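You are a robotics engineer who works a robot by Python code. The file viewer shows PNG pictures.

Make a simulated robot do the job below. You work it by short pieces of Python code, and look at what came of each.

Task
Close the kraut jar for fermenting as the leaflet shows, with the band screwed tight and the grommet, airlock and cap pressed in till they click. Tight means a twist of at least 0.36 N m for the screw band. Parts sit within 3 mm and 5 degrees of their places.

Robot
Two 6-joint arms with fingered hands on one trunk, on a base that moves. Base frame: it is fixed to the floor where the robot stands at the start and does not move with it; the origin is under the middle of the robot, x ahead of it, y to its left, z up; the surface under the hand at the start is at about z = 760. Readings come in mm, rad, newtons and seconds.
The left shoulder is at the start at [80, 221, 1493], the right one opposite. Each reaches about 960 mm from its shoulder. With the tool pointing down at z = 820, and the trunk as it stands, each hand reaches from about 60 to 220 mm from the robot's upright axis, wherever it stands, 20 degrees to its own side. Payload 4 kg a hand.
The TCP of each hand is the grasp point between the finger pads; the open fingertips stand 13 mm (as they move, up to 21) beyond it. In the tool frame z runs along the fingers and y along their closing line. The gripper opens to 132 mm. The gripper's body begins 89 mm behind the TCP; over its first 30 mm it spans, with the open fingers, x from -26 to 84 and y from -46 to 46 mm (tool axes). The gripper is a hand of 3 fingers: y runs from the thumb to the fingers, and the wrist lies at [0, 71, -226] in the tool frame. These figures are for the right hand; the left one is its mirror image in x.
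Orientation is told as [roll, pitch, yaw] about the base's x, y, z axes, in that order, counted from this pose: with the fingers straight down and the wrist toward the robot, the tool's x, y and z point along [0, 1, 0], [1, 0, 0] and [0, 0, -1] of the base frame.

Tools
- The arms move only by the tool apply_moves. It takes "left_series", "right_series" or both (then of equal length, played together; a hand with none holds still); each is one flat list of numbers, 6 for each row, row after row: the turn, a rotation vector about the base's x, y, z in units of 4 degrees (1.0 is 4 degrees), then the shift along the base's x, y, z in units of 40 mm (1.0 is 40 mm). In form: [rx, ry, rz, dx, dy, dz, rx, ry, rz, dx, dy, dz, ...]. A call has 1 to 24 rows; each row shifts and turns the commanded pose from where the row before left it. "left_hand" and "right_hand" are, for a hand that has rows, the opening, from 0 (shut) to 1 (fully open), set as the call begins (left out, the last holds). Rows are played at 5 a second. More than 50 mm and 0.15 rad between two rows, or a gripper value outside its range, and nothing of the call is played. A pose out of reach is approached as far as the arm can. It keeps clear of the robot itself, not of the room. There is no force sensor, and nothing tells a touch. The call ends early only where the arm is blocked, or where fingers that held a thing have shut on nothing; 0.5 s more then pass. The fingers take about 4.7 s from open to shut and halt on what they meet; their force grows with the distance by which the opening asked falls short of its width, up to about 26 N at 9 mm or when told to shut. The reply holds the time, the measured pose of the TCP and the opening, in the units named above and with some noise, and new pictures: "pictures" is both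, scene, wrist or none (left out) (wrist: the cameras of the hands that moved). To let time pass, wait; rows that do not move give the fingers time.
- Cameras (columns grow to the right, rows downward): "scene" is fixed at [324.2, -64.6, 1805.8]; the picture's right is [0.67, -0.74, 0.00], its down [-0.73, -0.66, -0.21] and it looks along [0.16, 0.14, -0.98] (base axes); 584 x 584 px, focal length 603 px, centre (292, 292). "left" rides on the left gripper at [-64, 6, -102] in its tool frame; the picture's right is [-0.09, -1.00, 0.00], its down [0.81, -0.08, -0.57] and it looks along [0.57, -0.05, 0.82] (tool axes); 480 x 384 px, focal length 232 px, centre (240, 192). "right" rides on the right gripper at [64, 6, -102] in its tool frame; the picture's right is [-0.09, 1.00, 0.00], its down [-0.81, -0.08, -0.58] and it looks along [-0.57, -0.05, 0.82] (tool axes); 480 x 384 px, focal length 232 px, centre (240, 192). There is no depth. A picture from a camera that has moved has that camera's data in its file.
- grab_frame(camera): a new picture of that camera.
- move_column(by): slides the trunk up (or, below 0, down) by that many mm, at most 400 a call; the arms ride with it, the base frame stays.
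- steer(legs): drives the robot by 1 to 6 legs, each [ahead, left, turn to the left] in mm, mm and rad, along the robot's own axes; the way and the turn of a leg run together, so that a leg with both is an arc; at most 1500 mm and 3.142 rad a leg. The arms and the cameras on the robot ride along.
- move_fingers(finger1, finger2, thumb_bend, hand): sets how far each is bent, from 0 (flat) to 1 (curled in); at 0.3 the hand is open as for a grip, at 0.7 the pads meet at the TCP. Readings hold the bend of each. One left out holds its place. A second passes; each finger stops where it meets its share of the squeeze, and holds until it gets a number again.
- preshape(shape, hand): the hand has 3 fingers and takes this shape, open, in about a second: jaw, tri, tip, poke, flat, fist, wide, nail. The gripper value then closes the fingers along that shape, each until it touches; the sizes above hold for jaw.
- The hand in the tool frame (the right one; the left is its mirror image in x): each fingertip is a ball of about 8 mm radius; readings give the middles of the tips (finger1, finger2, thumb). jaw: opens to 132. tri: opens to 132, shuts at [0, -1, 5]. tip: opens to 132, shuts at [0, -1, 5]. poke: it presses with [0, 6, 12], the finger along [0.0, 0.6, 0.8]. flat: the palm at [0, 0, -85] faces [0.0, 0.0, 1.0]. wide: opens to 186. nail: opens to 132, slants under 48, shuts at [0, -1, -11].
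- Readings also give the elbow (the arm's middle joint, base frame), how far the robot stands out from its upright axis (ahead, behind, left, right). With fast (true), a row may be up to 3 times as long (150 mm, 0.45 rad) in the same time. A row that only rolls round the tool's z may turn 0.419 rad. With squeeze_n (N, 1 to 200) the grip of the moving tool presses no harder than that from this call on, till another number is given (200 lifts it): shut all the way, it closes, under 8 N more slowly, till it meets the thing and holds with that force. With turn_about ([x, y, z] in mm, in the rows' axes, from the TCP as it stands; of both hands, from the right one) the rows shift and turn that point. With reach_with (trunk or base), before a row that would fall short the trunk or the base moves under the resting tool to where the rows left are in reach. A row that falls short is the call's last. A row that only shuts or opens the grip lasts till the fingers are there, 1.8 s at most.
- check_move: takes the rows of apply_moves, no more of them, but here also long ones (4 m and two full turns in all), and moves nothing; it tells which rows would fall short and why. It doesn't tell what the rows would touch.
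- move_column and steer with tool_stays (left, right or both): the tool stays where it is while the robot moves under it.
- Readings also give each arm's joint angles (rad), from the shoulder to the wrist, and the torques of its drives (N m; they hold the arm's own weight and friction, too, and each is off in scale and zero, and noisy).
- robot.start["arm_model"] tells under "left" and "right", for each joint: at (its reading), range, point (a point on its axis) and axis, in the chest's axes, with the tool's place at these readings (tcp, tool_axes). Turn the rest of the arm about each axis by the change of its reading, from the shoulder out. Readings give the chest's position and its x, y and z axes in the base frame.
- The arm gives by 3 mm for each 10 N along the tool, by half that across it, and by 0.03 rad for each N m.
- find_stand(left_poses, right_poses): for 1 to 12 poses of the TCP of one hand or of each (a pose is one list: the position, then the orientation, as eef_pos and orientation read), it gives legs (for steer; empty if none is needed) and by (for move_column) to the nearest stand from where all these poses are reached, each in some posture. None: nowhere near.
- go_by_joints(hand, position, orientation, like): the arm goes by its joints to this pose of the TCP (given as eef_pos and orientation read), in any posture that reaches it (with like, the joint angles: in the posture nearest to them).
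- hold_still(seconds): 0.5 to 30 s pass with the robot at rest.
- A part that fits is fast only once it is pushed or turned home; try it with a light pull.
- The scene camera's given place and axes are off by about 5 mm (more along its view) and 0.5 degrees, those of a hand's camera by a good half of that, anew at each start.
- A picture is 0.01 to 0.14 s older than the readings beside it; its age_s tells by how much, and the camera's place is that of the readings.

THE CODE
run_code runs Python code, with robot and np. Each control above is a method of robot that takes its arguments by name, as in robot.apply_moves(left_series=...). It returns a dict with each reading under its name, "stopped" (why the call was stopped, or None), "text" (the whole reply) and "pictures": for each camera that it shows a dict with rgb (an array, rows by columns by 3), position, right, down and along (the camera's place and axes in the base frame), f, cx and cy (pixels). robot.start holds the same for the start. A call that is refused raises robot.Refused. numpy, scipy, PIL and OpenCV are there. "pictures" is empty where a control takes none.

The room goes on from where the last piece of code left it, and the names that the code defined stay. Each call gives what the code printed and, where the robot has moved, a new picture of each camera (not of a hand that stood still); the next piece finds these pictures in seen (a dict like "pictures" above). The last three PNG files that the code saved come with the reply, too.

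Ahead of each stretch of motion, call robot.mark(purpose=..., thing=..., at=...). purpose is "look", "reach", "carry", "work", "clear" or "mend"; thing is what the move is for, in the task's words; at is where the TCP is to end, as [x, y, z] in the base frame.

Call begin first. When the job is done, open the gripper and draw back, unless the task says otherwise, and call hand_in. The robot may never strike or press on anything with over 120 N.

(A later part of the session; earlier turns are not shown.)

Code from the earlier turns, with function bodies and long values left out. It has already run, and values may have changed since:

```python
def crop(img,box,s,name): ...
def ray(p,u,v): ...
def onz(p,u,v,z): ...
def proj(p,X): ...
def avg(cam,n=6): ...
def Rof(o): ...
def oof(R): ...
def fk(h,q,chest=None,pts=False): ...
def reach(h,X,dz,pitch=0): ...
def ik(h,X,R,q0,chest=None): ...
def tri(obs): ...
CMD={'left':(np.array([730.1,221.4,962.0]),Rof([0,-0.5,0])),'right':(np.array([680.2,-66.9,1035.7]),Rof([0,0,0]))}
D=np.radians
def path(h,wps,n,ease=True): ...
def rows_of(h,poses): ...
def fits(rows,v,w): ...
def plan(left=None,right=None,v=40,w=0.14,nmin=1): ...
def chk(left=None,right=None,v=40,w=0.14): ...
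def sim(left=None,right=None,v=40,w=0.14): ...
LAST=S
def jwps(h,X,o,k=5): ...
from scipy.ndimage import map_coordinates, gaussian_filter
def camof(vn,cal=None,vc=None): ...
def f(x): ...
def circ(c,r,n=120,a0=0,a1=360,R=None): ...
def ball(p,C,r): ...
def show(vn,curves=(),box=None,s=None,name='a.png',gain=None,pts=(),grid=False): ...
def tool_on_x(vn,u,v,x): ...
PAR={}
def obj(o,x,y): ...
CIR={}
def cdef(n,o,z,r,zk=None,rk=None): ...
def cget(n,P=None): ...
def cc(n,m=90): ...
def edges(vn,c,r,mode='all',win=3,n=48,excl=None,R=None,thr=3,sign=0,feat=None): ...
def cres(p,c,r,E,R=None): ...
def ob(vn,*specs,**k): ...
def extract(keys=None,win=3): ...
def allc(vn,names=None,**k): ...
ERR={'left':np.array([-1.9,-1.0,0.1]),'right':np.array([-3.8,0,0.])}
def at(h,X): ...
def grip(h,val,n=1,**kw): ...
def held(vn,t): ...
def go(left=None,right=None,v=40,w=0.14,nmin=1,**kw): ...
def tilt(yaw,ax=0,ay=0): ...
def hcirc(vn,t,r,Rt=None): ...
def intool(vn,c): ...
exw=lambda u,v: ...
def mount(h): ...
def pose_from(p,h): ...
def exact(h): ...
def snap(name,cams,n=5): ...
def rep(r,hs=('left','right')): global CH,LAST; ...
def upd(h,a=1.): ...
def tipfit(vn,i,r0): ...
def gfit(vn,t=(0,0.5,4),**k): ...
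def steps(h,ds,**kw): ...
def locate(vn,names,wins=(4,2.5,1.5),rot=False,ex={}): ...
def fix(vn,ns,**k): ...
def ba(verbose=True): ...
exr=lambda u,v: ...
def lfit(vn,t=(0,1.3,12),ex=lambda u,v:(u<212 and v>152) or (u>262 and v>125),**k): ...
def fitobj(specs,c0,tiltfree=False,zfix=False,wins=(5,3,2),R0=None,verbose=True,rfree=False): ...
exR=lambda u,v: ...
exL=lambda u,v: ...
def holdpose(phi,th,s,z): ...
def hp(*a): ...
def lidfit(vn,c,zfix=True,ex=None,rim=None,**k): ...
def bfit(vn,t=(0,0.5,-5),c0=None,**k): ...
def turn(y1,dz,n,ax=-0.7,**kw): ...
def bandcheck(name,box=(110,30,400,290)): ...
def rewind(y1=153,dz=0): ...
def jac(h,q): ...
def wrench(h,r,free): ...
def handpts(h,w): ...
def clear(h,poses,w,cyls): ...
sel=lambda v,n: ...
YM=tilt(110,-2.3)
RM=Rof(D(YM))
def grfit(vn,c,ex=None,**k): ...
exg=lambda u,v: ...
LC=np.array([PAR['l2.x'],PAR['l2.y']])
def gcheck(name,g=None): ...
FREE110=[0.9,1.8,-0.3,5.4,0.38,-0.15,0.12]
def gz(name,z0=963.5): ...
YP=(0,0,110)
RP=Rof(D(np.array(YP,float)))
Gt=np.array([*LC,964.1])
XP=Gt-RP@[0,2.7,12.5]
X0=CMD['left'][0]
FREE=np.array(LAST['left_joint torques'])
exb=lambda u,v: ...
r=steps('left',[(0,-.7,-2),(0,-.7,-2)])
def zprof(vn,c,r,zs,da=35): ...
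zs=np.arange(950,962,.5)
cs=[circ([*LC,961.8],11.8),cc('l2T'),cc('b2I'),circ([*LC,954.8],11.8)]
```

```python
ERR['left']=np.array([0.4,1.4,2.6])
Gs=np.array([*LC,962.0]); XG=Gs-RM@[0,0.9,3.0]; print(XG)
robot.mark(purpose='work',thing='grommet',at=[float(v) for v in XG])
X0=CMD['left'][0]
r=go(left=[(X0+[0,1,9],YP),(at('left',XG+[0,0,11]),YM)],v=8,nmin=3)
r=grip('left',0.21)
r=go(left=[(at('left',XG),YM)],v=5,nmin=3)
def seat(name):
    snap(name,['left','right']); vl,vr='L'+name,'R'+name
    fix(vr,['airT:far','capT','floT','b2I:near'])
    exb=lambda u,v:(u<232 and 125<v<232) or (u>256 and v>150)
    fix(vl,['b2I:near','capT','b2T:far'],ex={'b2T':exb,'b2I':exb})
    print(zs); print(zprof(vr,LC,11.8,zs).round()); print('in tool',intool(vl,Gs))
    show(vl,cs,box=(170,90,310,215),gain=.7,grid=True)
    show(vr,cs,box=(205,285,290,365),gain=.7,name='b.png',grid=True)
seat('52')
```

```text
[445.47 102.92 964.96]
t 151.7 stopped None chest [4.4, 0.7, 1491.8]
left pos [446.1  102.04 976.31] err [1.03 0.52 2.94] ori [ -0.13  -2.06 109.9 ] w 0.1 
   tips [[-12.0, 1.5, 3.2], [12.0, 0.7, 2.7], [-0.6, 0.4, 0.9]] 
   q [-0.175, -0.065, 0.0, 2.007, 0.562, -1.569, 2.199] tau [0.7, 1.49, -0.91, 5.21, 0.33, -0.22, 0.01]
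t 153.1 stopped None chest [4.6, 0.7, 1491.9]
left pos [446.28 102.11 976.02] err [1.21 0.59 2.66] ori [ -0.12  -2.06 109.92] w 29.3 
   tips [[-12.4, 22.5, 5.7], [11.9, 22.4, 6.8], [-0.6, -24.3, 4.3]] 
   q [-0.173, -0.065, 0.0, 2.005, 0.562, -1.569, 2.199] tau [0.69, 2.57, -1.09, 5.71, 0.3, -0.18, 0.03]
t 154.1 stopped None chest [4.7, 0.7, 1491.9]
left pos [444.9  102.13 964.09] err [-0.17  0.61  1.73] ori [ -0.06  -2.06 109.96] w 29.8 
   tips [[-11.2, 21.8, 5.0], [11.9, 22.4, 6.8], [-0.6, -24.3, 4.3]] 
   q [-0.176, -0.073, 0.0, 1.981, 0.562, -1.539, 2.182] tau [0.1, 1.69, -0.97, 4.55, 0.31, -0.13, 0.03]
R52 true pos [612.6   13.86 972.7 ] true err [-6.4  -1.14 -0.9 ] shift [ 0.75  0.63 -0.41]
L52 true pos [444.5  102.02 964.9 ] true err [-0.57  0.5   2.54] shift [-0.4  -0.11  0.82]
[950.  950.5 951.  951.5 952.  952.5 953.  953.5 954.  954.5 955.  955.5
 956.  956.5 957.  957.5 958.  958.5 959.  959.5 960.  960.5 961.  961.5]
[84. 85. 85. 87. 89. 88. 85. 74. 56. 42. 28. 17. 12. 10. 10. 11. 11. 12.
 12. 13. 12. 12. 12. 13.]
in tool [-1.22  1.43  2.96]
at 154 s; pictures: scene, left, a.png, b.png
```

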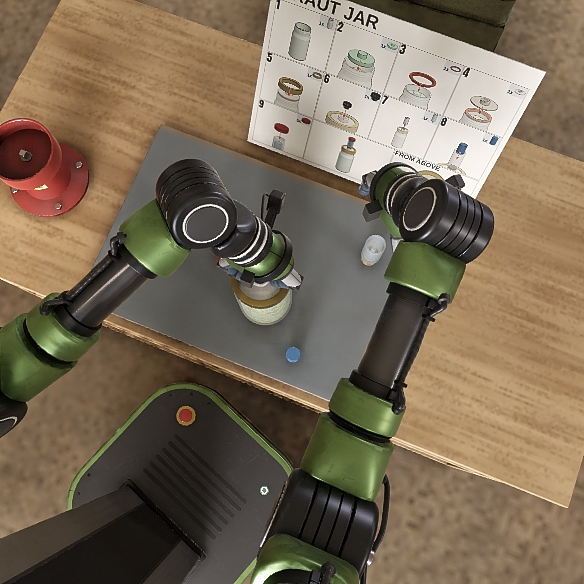

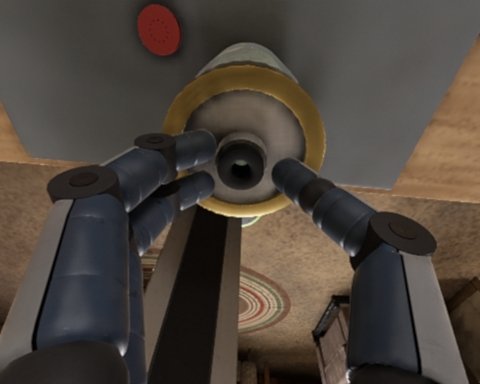

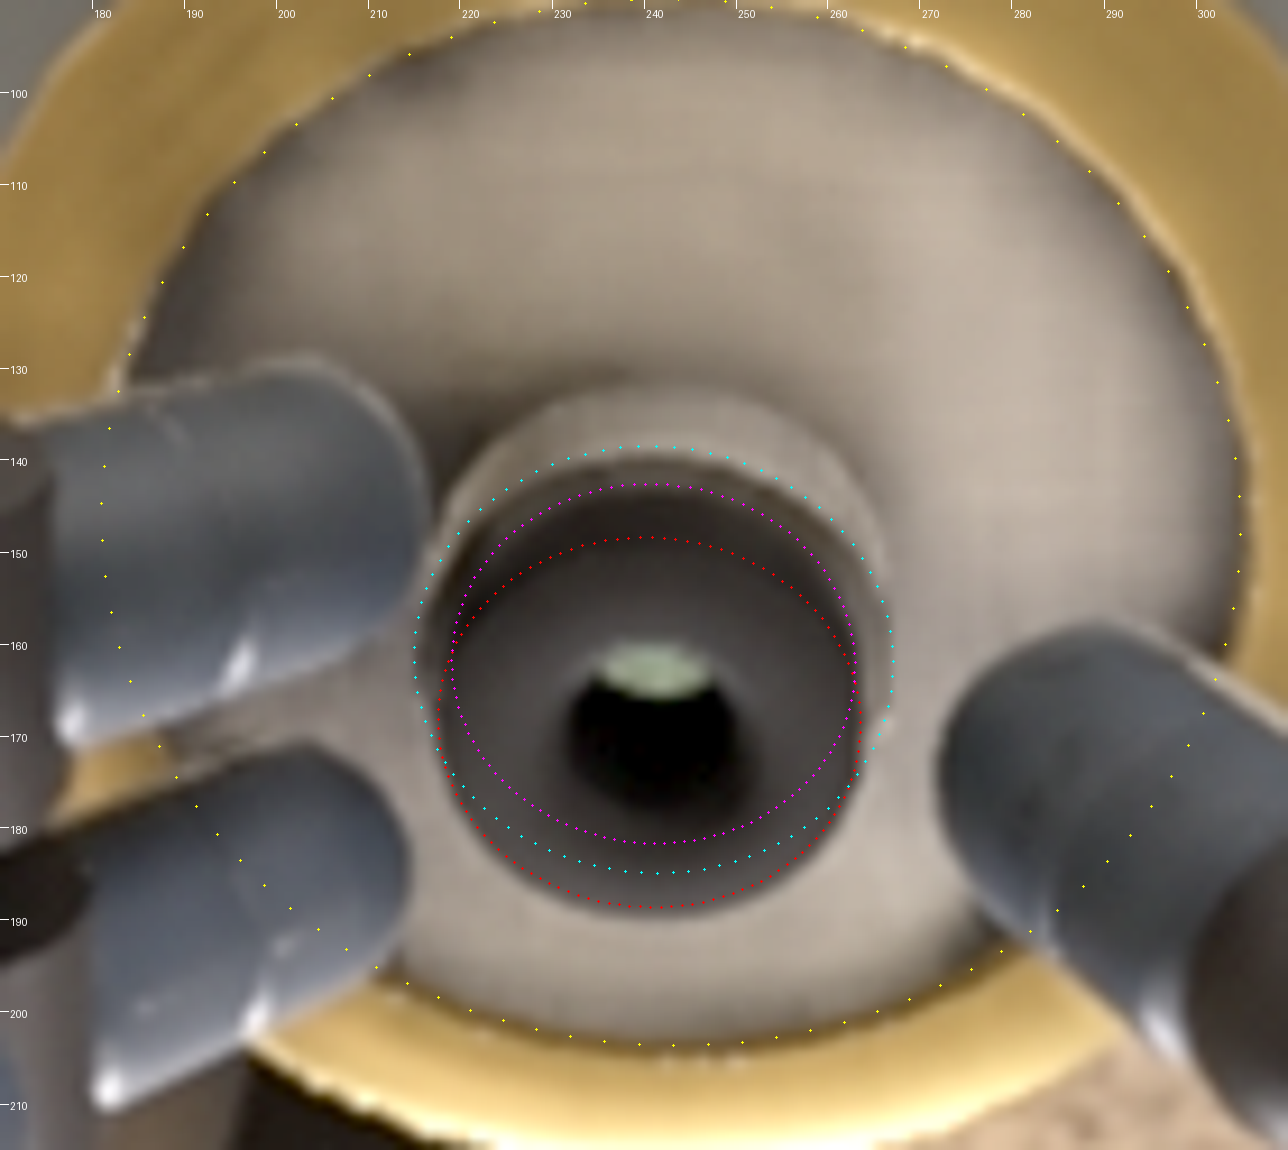

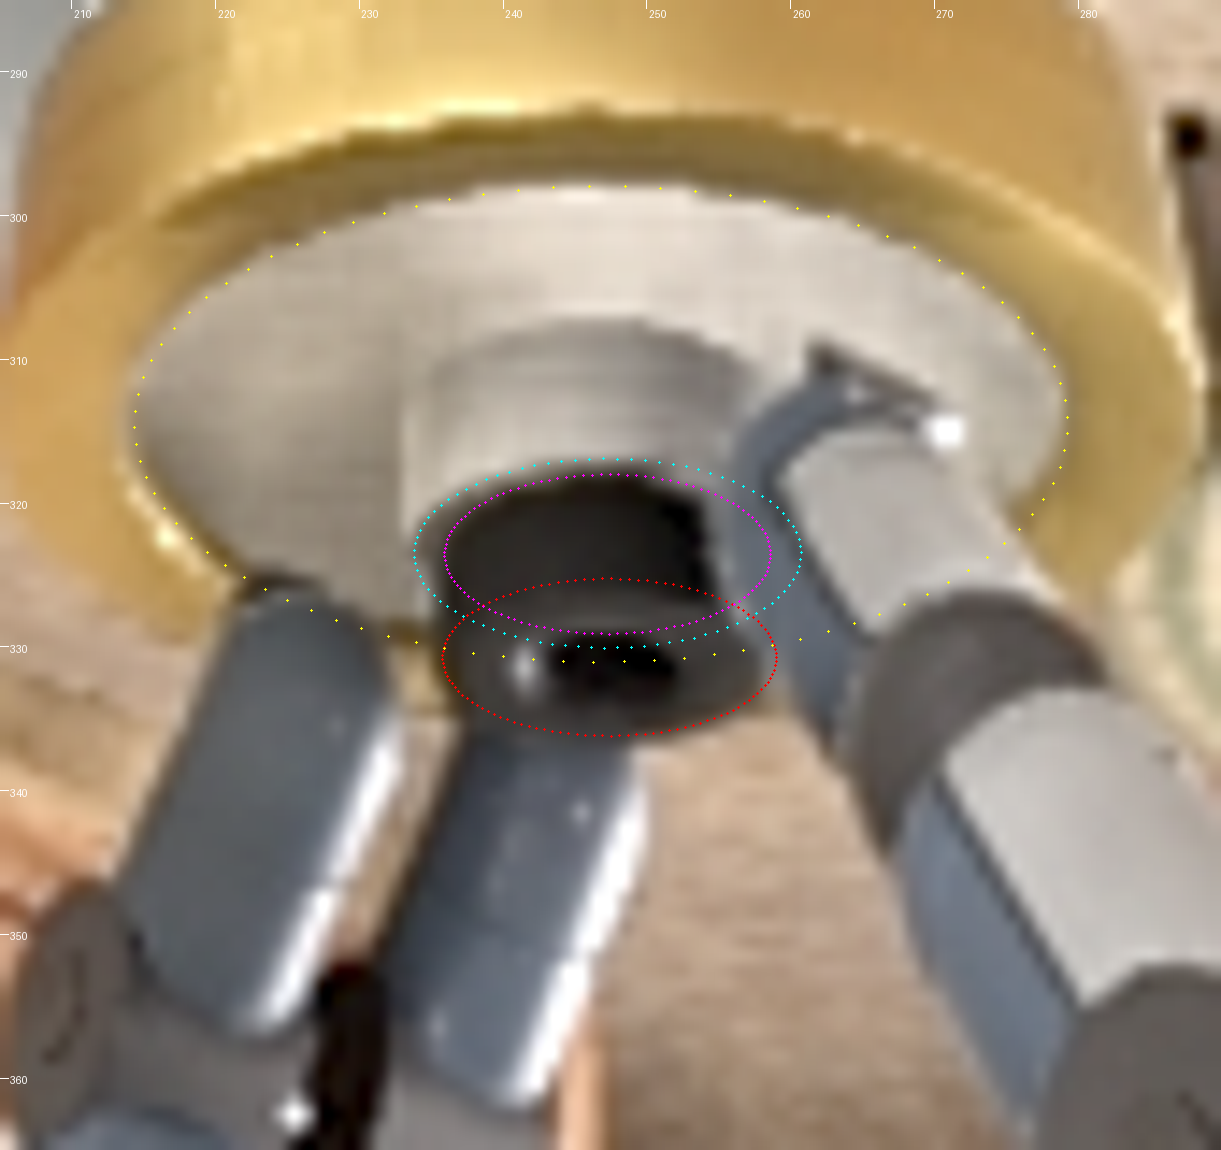

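```python
print(gz('52',962.2)['c'])
r=steps('left',[(0.8,0.6,0)],left_hand=0.0,squeeze_n=7)
r=grip('left',0.0)
FREE=np.array(LAST['left_joint torques'])
r=steps('left',[(0,0,1.3),(0,0,1.3)])
print(wrench('left',r,FREE))
seat('53'); print(gz('53',962.2)['c'])
```

```text
fit [444.93 103.6  962.74  -0.    -0.     0.  ] [(12, 0.03, 0.07), (12, -0.12, 0.65), (7, -0.09, 0.11)]
[444.93 103.6  962.74]
t 154.8 stopped None chest [4.6, 0.6, 1491.9]
left pos [446.15 103.78 963.45] err [0.28 1.66 1.09] ori [ -0.1   -2.07 109.95] w 17.3 
   tips [[-12.6, 15.9, 5.0], [12.2, 15.4, 6.1], [1.1, -19.0, 4.1]] 
   q [-0.171, -0.072, 0.0, 1.979, 0.564, -1.541, 2.178] tau [1.68, 2.44, -0.36, 5.43, 0.13, -0.15, -0.05]
t 155.5 stopped None chest [4.5, 0.6, 1491.9]
left pos [446.07 103.9  963.53] err [0.2  1.78 1.17] ori [ -0.11  -2.08 109.96] w 15.4 
   tips [[-11.9, 13.3, 5.0], [12.2, 15.4, 6.1], [0.0, -17.9, 4.9]] 
   q [-0.171, -0.072, 0.0, 1.979, 0.564, -1.541, 2.178] tau [1.12, 2.56, -0.72, 4.69, 0.3, -0.28, 0.05]
t 156.5 stopped None chest [3.8, 1.4, 1492.6]
left pos [445.93 103.15 964.48] err [ 0.06  1.03 -0.48] ori [ -0.15  -2.08 109.93] w 15.3 
   tips [[-11.9, 13.3, 5.0], [12.2, 15.4, 6.1], [0.0, -17.9, 4.9]] 
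   q [-0.171, -0.07, 0.0, 1.983, 0.562, -1.546, 2.182] tau [1.23, 3.63, -0.95, 6.93, 0.65, 0.09, 0.06]
[-3.2   0.67  4.98 -0.3  -0.86  0.24]
R53 true pos [612.72  13.96 972.67] true err [-6.28 -1.04 -0.93] shift [ 0.78  0.64 -0.44]
L53 true pos [445.52 103.46 965.82] true err [-0.34  1.34  0.86] shift [-0.41  0.31  1.33]
[950.  950.5 951.  951.5 952.  952.5 953.  953.5 954.  954.5 955.  955.5
 956.  956.5 957.  957.5 958.  958.5 959.  959.5 960.  960.5 961.  961.5]
[85. 84. 84. 86. 87. 86. 83. 67. 47. 32. 21. 18. 19. 20. 21. 21. 22. 23.
 23. 23. 24. 25. 25. 25.]
in tool [0.25 0.39 3.83]
fit [445.09 103.84 962.7   -0.    -0.    -0.  ] [(12, 0.01, 0.09), (14, -0.16, 0.24), (6, -0.29, 0.15)]
[445.09 103.84 962.7 ]
at 156 s; pictures: scene, left, a.png, b.png
```

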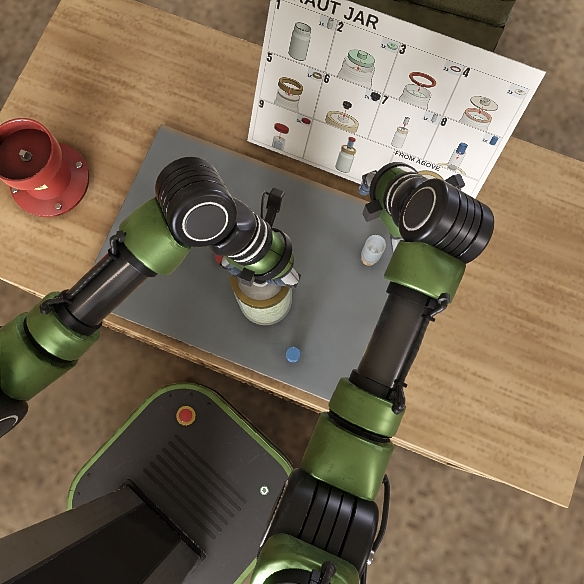

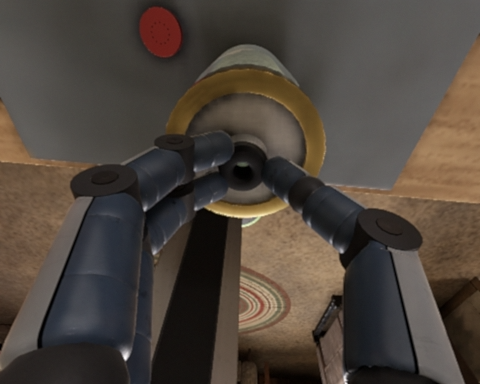

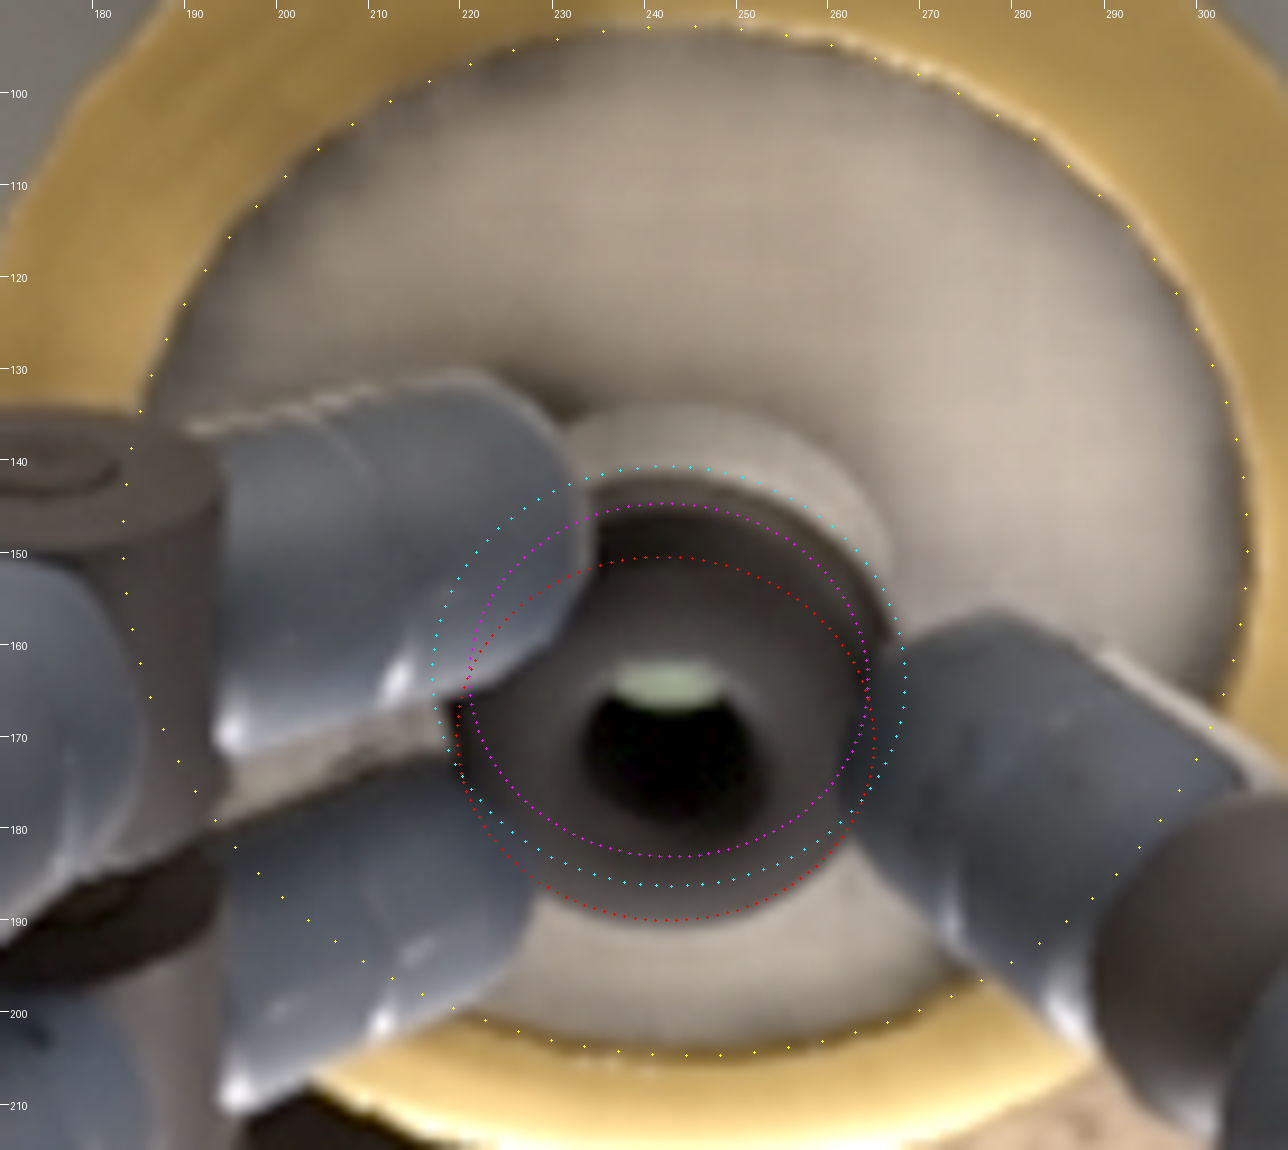

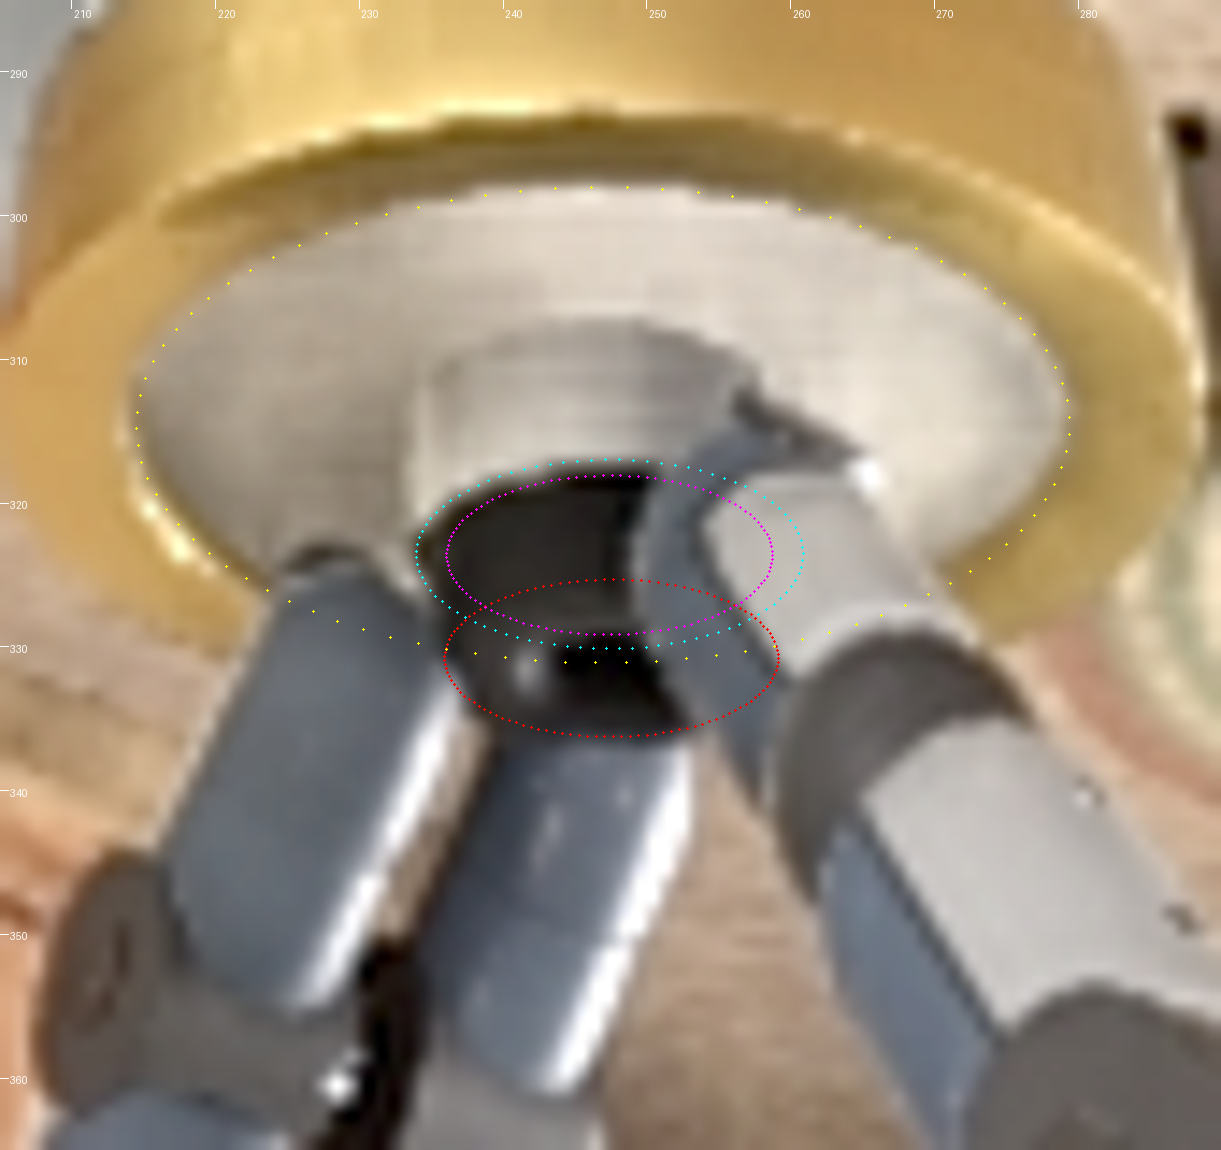

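```python
PAR['gT.z']=962.5
CIR['g2top']=('l2.x','l2.y','gT.z','gromT.r')
YA=tilt(-105,-1.0); RA=Rof(D(np.array(YA)))
AC=np.array([PAR['air.x'],PAR['air.y']])
ERR['right']=np.array([-6.3,-1,-0.7])
XA=np.r_[AC,817]-RA@[0,1.0,5]; print(XA)
X0=CMD['left'][0]
PL=[(X0+[0,2,20],(0,-1,114)),((505,224,968),(0,0,150))]
PR=[(at('right',XA+[0,0,60]),YA)]
chk(PL,PR); sim(PL,PR)
CY={'jar':(np.array([446.2,103.8]),46.7,948),'air':(LC,17,1026)}
for yaw in (135,150,160):
    print(yaw,clear('left',[(np.array([459,209,z]),Rof([0,0,D(yaw)])) for z in (782,820,860,900,940,980)],62,CY))
for yaw in (-60,-90,-120,-150,-170,-30):
    print(yaw,clear('right',[(np.array([405,2.7,z]),Rof([0,0,D(yaw)])) for z in (802,830,860,900,940,980)],40,CY))
show('R53',[cc('airT'),circ([*AC,795],16.8),circ([*AC,771],12)],box=(200,60,260,130),gain=.9,grid=True)
show('R53',[],box=(0,40,110,180),gain=1.2,grid=True,name='b.png')
```

```text
[625.19  19.2  821.98]
7 every row is in reach
left fingertips at the last pose, as now bent (base frame): [[499.0, 242.0, 965.0], [487.0, 222.0, 964.0], [521.0, 215.0, 966.0]]
right fingertips at the last pose, as now bent (base frame): [[621.0, -51.0, 881.0], [598.0, -44.0, 881.0], [644.0, 84.0, 879.0]]
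left [445.87 103.48 983.16] [  0.    -1.16 113.06] [-0.16 -0.07  0.    2.03  0.56 -1.56  2.25] 0.0
left [447.18 109.66 984.91] [  0.    -0.7  118.98] [-0.15 -0.09  0.    2.05  0.53 -1.51  2.32] 0.0
left [453.26 123.98 984.28] [  0.    -0.38 126.02] [-0.12 -0.09  0.    2.06  0.49 -1.47  2.39] 0.0
left [464.03 145.84 982.27] [  0.    -0.17 133.15] [-0.07 -0.09  0.    2.05  0.46 -1.43  2.45] 0.0
left [479.19 175.11 978.07] [  0.    -0.05 140.39] [ 0.   -0.07  0.    2.02  0.43 -1.39  2.49] 0.0
left [495.32 205.7  972.17] [  0.    -0.01 146.64] [ 0.07 -0.04  0.    1.97  0.41 -1.36  2.52] 0.0
left [505. 224. 968.] [  0.   0. 150.] [ 0.11 -0.02  0.    1.94  0.4  -1.34  2.53] 0.0
right [620.    15.42 966.29] [   0.     -0.08 -114.2 ] [-0.33  0.44  0.    1.31  0.51 -1.28  2.29] 0.0
right [621.9   16.21 952.49] [   0.     -0.23 -112.68] [-0.32  0.45  0.    1.26  0.53 -1.25  2.24] 0.0
right [624.13  17.14 936.26] [   0.     -0.41 -110.89] [-0.32  0.46  0.    1.19  0.55 -1.22  2.18] 0.0
right [626.36  18.07 920.02] [   0.     -0.59 -109.11] [-0.32  0.48  0.    1.11  0.57 -1.19  2.12] 0.0
right [628.59  18.99 903.79] [   0.     -0.77 -107.32] [-0.32  0.5   0.    1.03  0.59 -1.16  2.06] 0.0
right [630.49  19.78 889.99] [   0.     -0.92 -105.8 ] [-0.32  0.53  0.    0.95  0.61 -1.13  2.  ] 0.0
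right [631.49  20.2  882.68] [   0.   -1. -105.] [-0.32  0.54  0.    0.9   0.63 -1.12  1.97] 0.0
135 {'jar': [17, 17, 25, 26, 30, 38], 'air': [47, 47, 47, 47, 53, 56]}
150 {'jar': [17, 17, 25, 39, 40, 47], 'air': [47, 47, 47, 47, 53, 69]}
160 {'jar': [17, 17, 25, 47, 47, 53], 'air': [47, 47, 47, 47, 53, 73]}
-60 {'jar': [3, 3, 9, 30, 36, 45], 'air': [33, 33, 33, 33, 37, 59]}
-90 {'jar': [9, 9, 9, 9, 22, 35], 'air': [38, 38, 38, 38, 38, 39]}
-120 {'jar': [4, 4, 4, 5, 19, 34], 'air': [34, 34, 34, 34, 34, 34]}
-150 {'jar': [19, 19, 19, 19, 29, 39], 'air': [48, 48, 48, 48, 48, 49]}
-170 {'jar': [20, 20, 28, 34, 39, 47], 'air': [49, 49, 49, 49, 55, 64]}
-30 {'jar': [-31, -31, -4, 36, 48, 54], 'air': [-1, -1, -1, -1, 7, 41]}
at 156 s; pictures: scene, a.png, b.png
```

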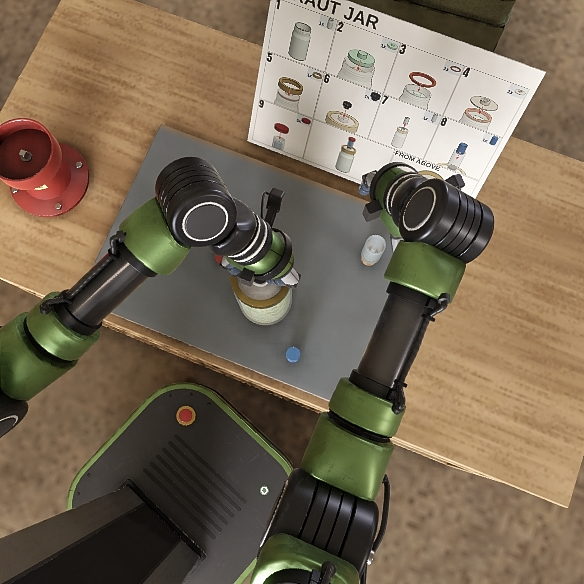

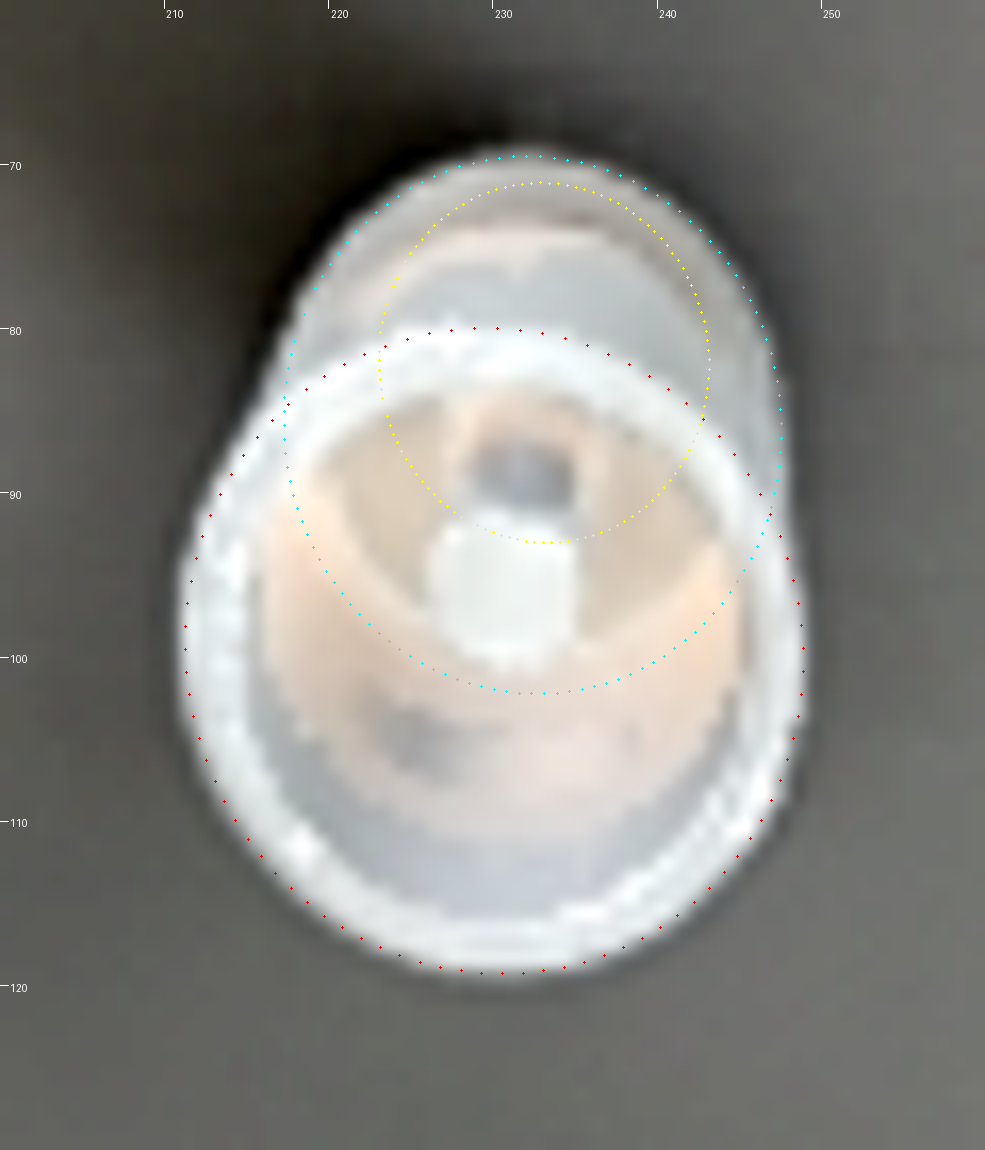

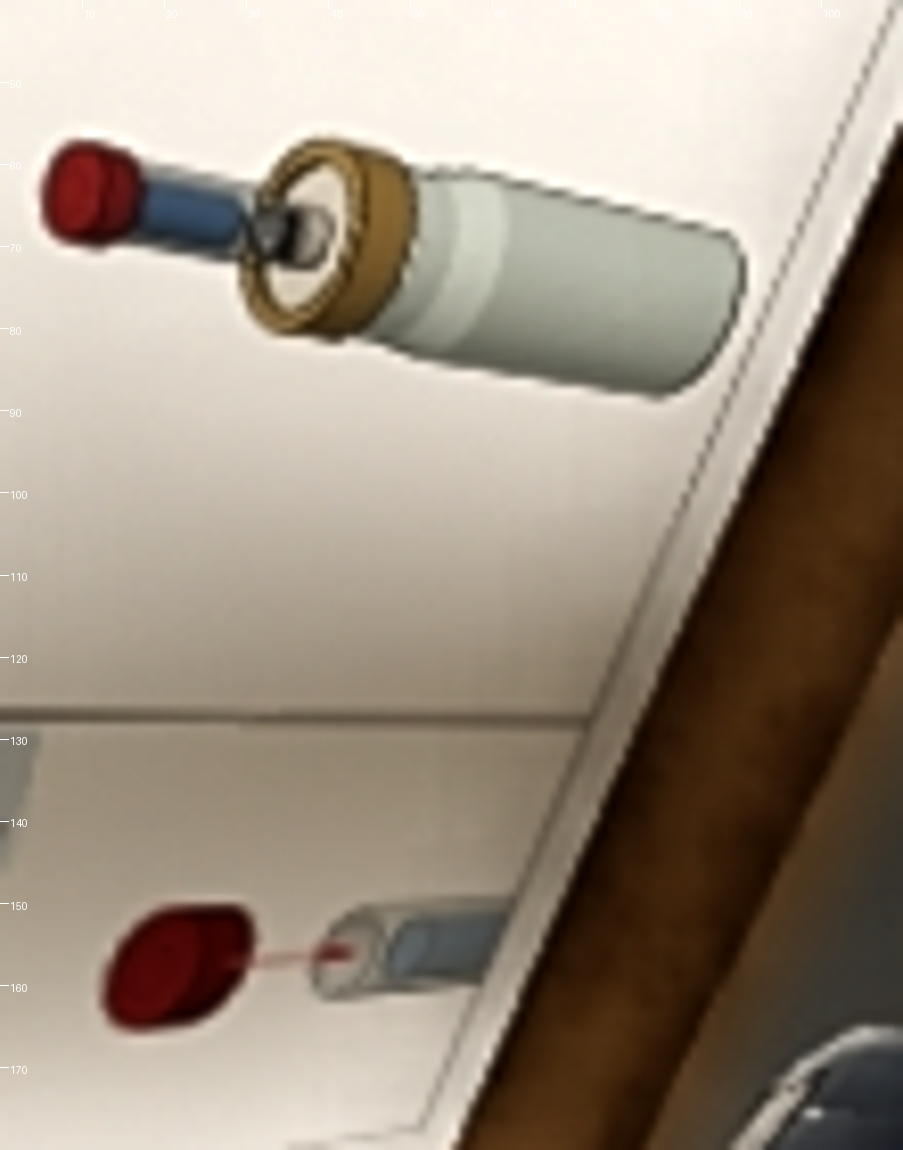

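```python
robot.mark(purpose='clear',thing='grommet',at=[505,225,970])
r=steps('left',[(0,0,-1)],left_hand=0.48)
X0=CMD['left'][0]
PL=[(X0+[0,2,22],(0,-1,115)),((505,224,968),(0,0,150))]
robot.mark(purpose='reach',thing='airlock',at=[float(v) for v in XA])
r=go(PL,PR,nmin=9,right_hand=0.42)
snap('54',['scene','left','right'])
fix('R54',['airT','capT','floT'])
fix('L54',['b2I:near','b2T:far','capT'])
show('R54',[cc('airT'),circ([*AC,795],16.8),circ([*AC,771],12),cc('capT'),cc('floT')],gain=.9,grid=True)
show('L54',[cc('g2top'),cc('b2I'),cc('b2T'),cc('capT'),cc('airT'),cc('floT')],gain=.9,grid=True,name='b.png')
```

```text
t 157.3 stopped None chest [3.4, 1.2, 1492.8]
left pos [446.75 102.06 964.98] err [ 0.88 -0.05  1.02] ori [ -0.16  -1.92 109.96] w 22.7 
   tips [[-12.5, 18.2, 5.3], [12.1, 19.5, 5.9], [-0.2, -23.2, 4.0]] 
   q [-0.173, -0.068, 0.0, 1.981, 0.562, -1.545, 2.182] tau [1.82, 2.71, -0.15, 4.4, 0.41, -0.3, 0.1]
t 160.5 stopped None chest [3.7, 1.5, 1492.7]
left pos [506.05 223.85 969.24] err [ 1.05 -0.15  1.24] ori [  0.03   0.05 150.14] w 62.3 
   tips [[-11.7, 38.8, 5.0], [12.1, 39.6, 4.6], [-0.1, -40.0, 3.7]] 
   q [0.103, -0.024, 0.0, 1.936, 0.4, -1.33, 2.536] tau [0.69, 2.73, -0.7, 5.12, 0.39, -0.09, -0.11]
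right pos [627.62  19.51 884.59] err [-3.88 -0.69  1.9 ] ori [  -0.07   -1.05 -105.05] w 55.9 
   tips [[11.8, 36.0, 4.9], [-11.5, 36.6, 5.7], [0.1, -37.4, 3.9]] 
   q [-0.319, 0.524, 0.0, 0.941, 0.621, -1.133, 1.977] tau [2.24, 18.8, 0.5, 7.64, 0.58, -0.02, 0.06]
R54 true pos [627.59  19.88 884.07] true err [-3.9  -0.32  1.39] shift [-0.02  0.37 -0.51]
L54 true pos [507.5  223.62 969.45] true err [ 2.5  -0.38  1.45] shift [ 1.45 -0.23  0.21]
at 160 s; pictures: scene, right, left, a.png, b.png
```

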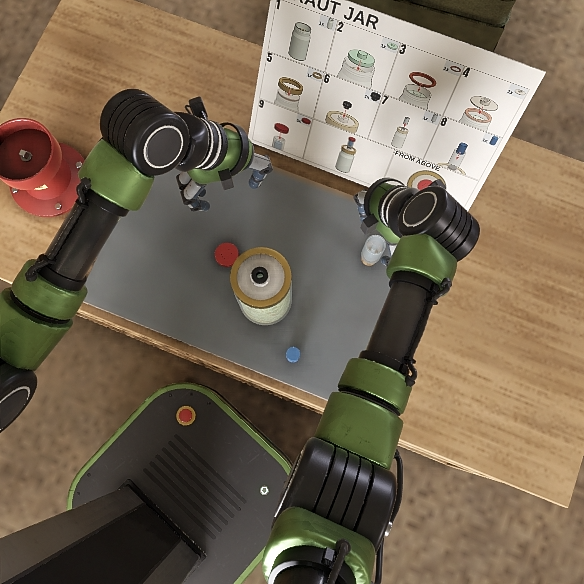

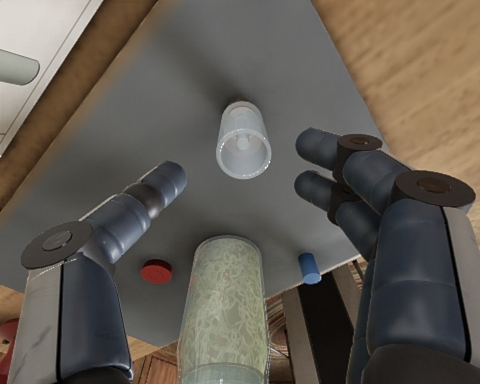

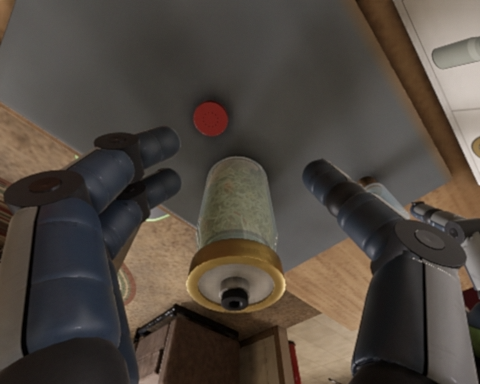

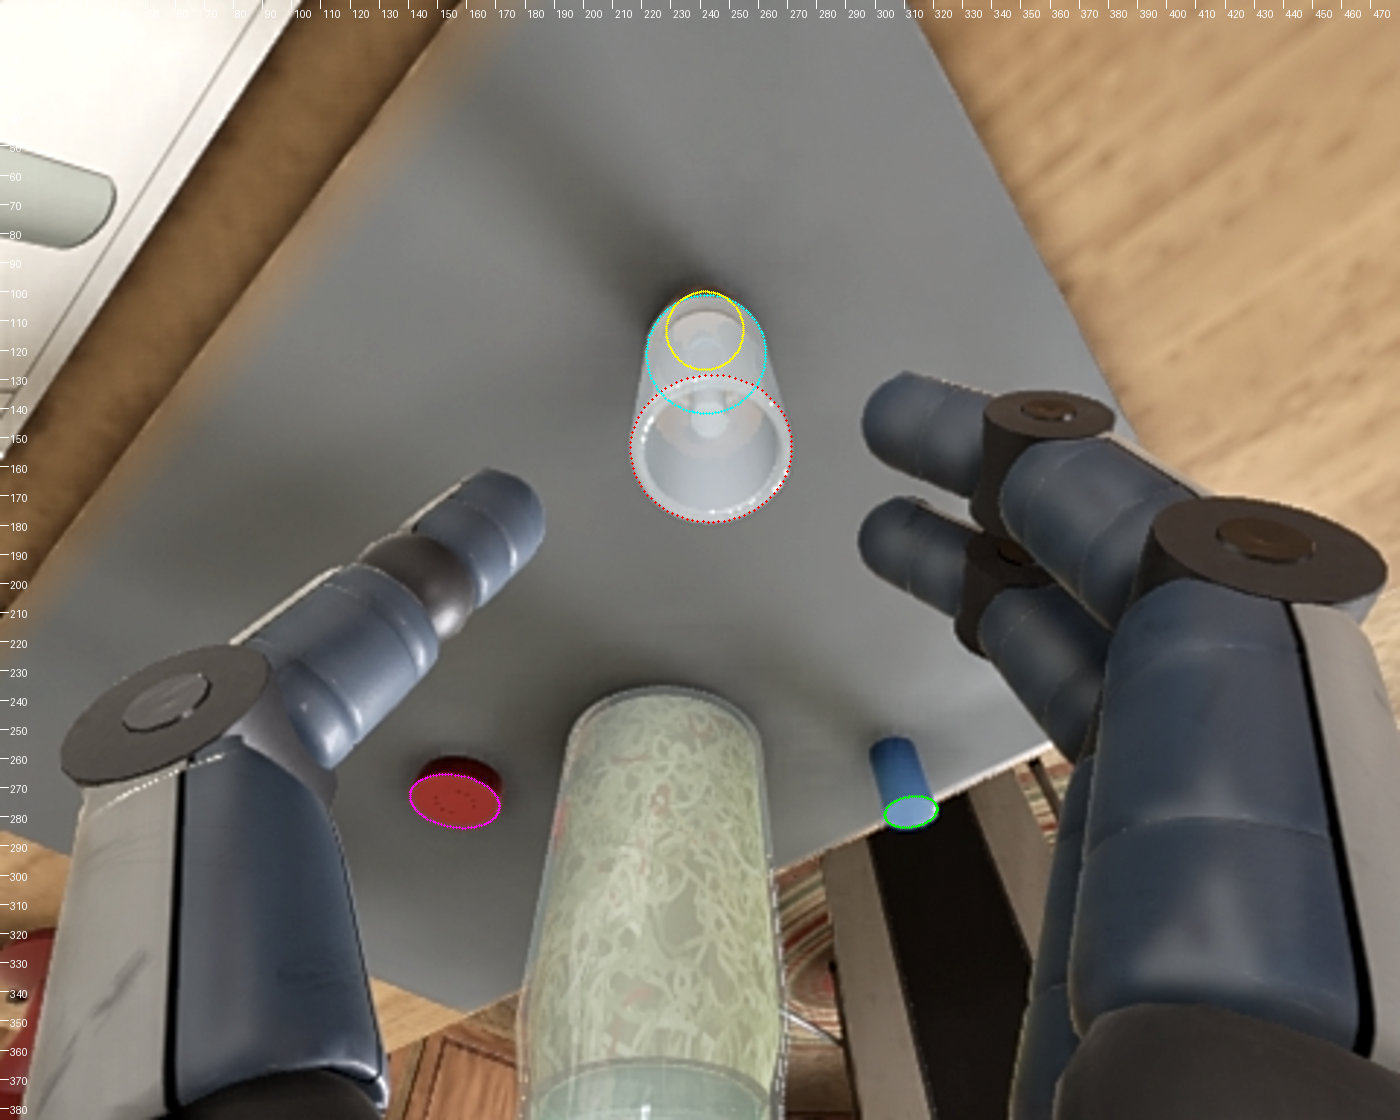

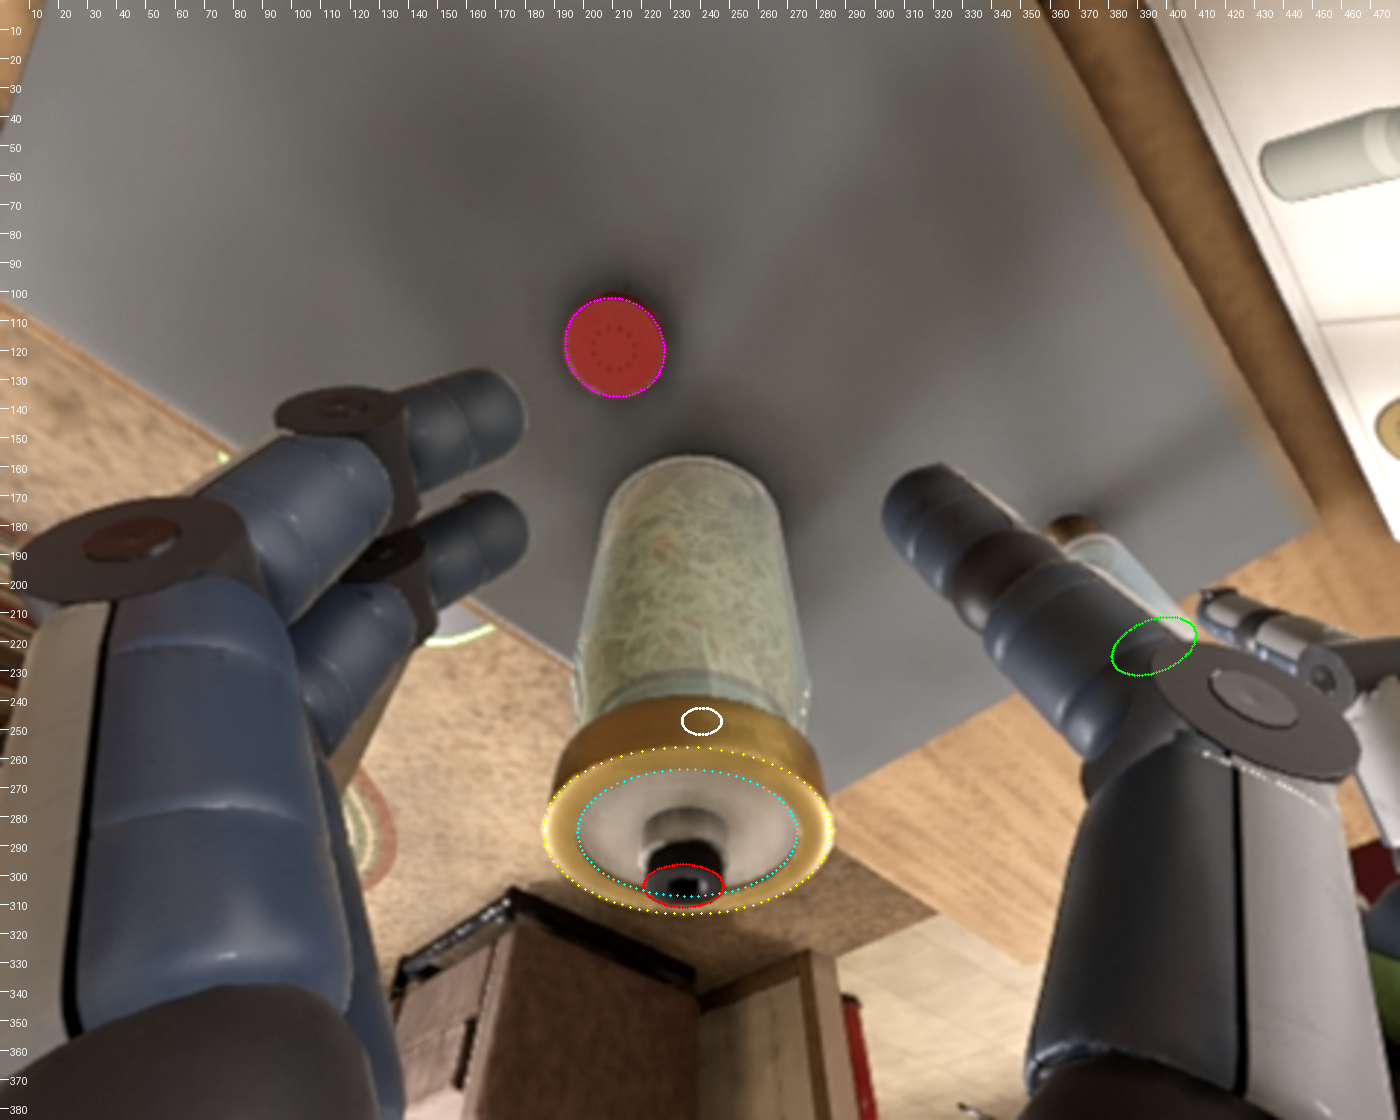

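```python
ERR['right']=np.array([-3.9,-0.3,1.4])
PR=[(at('right',XA),YA)]
chk(None,PR,v=18)
r=go(right=PR,v=18,right_hand=0.33)
snap('55',['right','left'])
fix('R55',['airT','capT','floT'])
print(intool('R55',np.r_[AC,817]))
show('R55',[cc('airT'),circ([*AC,795],16.8),circ([*AC,771],12),cc('capT'),cc('floT')],box=(170,90,320,290),gain=.9,grid=True)
show('R54',[cc('airT'),circ([*AC,795],16.8),circ([*AC,771],12),cc('capT'),cc('floT')],box=(200,90,290,190),gain=.9,grid=True,name='b.png')
show('R55',[cc('airT'),circ([*AC,795],16.8),circ([*AC,771],12),cc('capT'),cc('floT')],gain=.9,grid=True,name='c.png')
```

```text
4 every row is in reach
right fingertips at the last pose, as now bent (base frame): [[627.0, -20.0, 817.0], [603.0, -14.0, 818.0], [634.0, 53.0, 817.0]]
t 162.5 stopped None chest [4.0, 1.6, 1492.7]
right pos [627.82  18.52 820.79] err [-1.28 -0.98  0.21] ori [  -0.16   -1.04 -104.91] w 44.6 
   tips [[12.0, 30.4, 4.8], [-12.3, 30.4, 4.8], [0.3, -30.8, 4.4]] 
   q [-0.318, 0.63, 0.0, 0.564, 0.724, -0.92, 1.778] tau [3.42, 19.4, -0.55, 6.89, 0.41, 0.01, 0.07]
R55 true pos [627.1   18.93 821.28] true err [-1.99 -0.57  0.7 ] shift [-0.71  0.41  0.49]
[-1.9   1.23  4.31]
at 162 s; pictures: scene, right, a.png, b.png, c.png
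```

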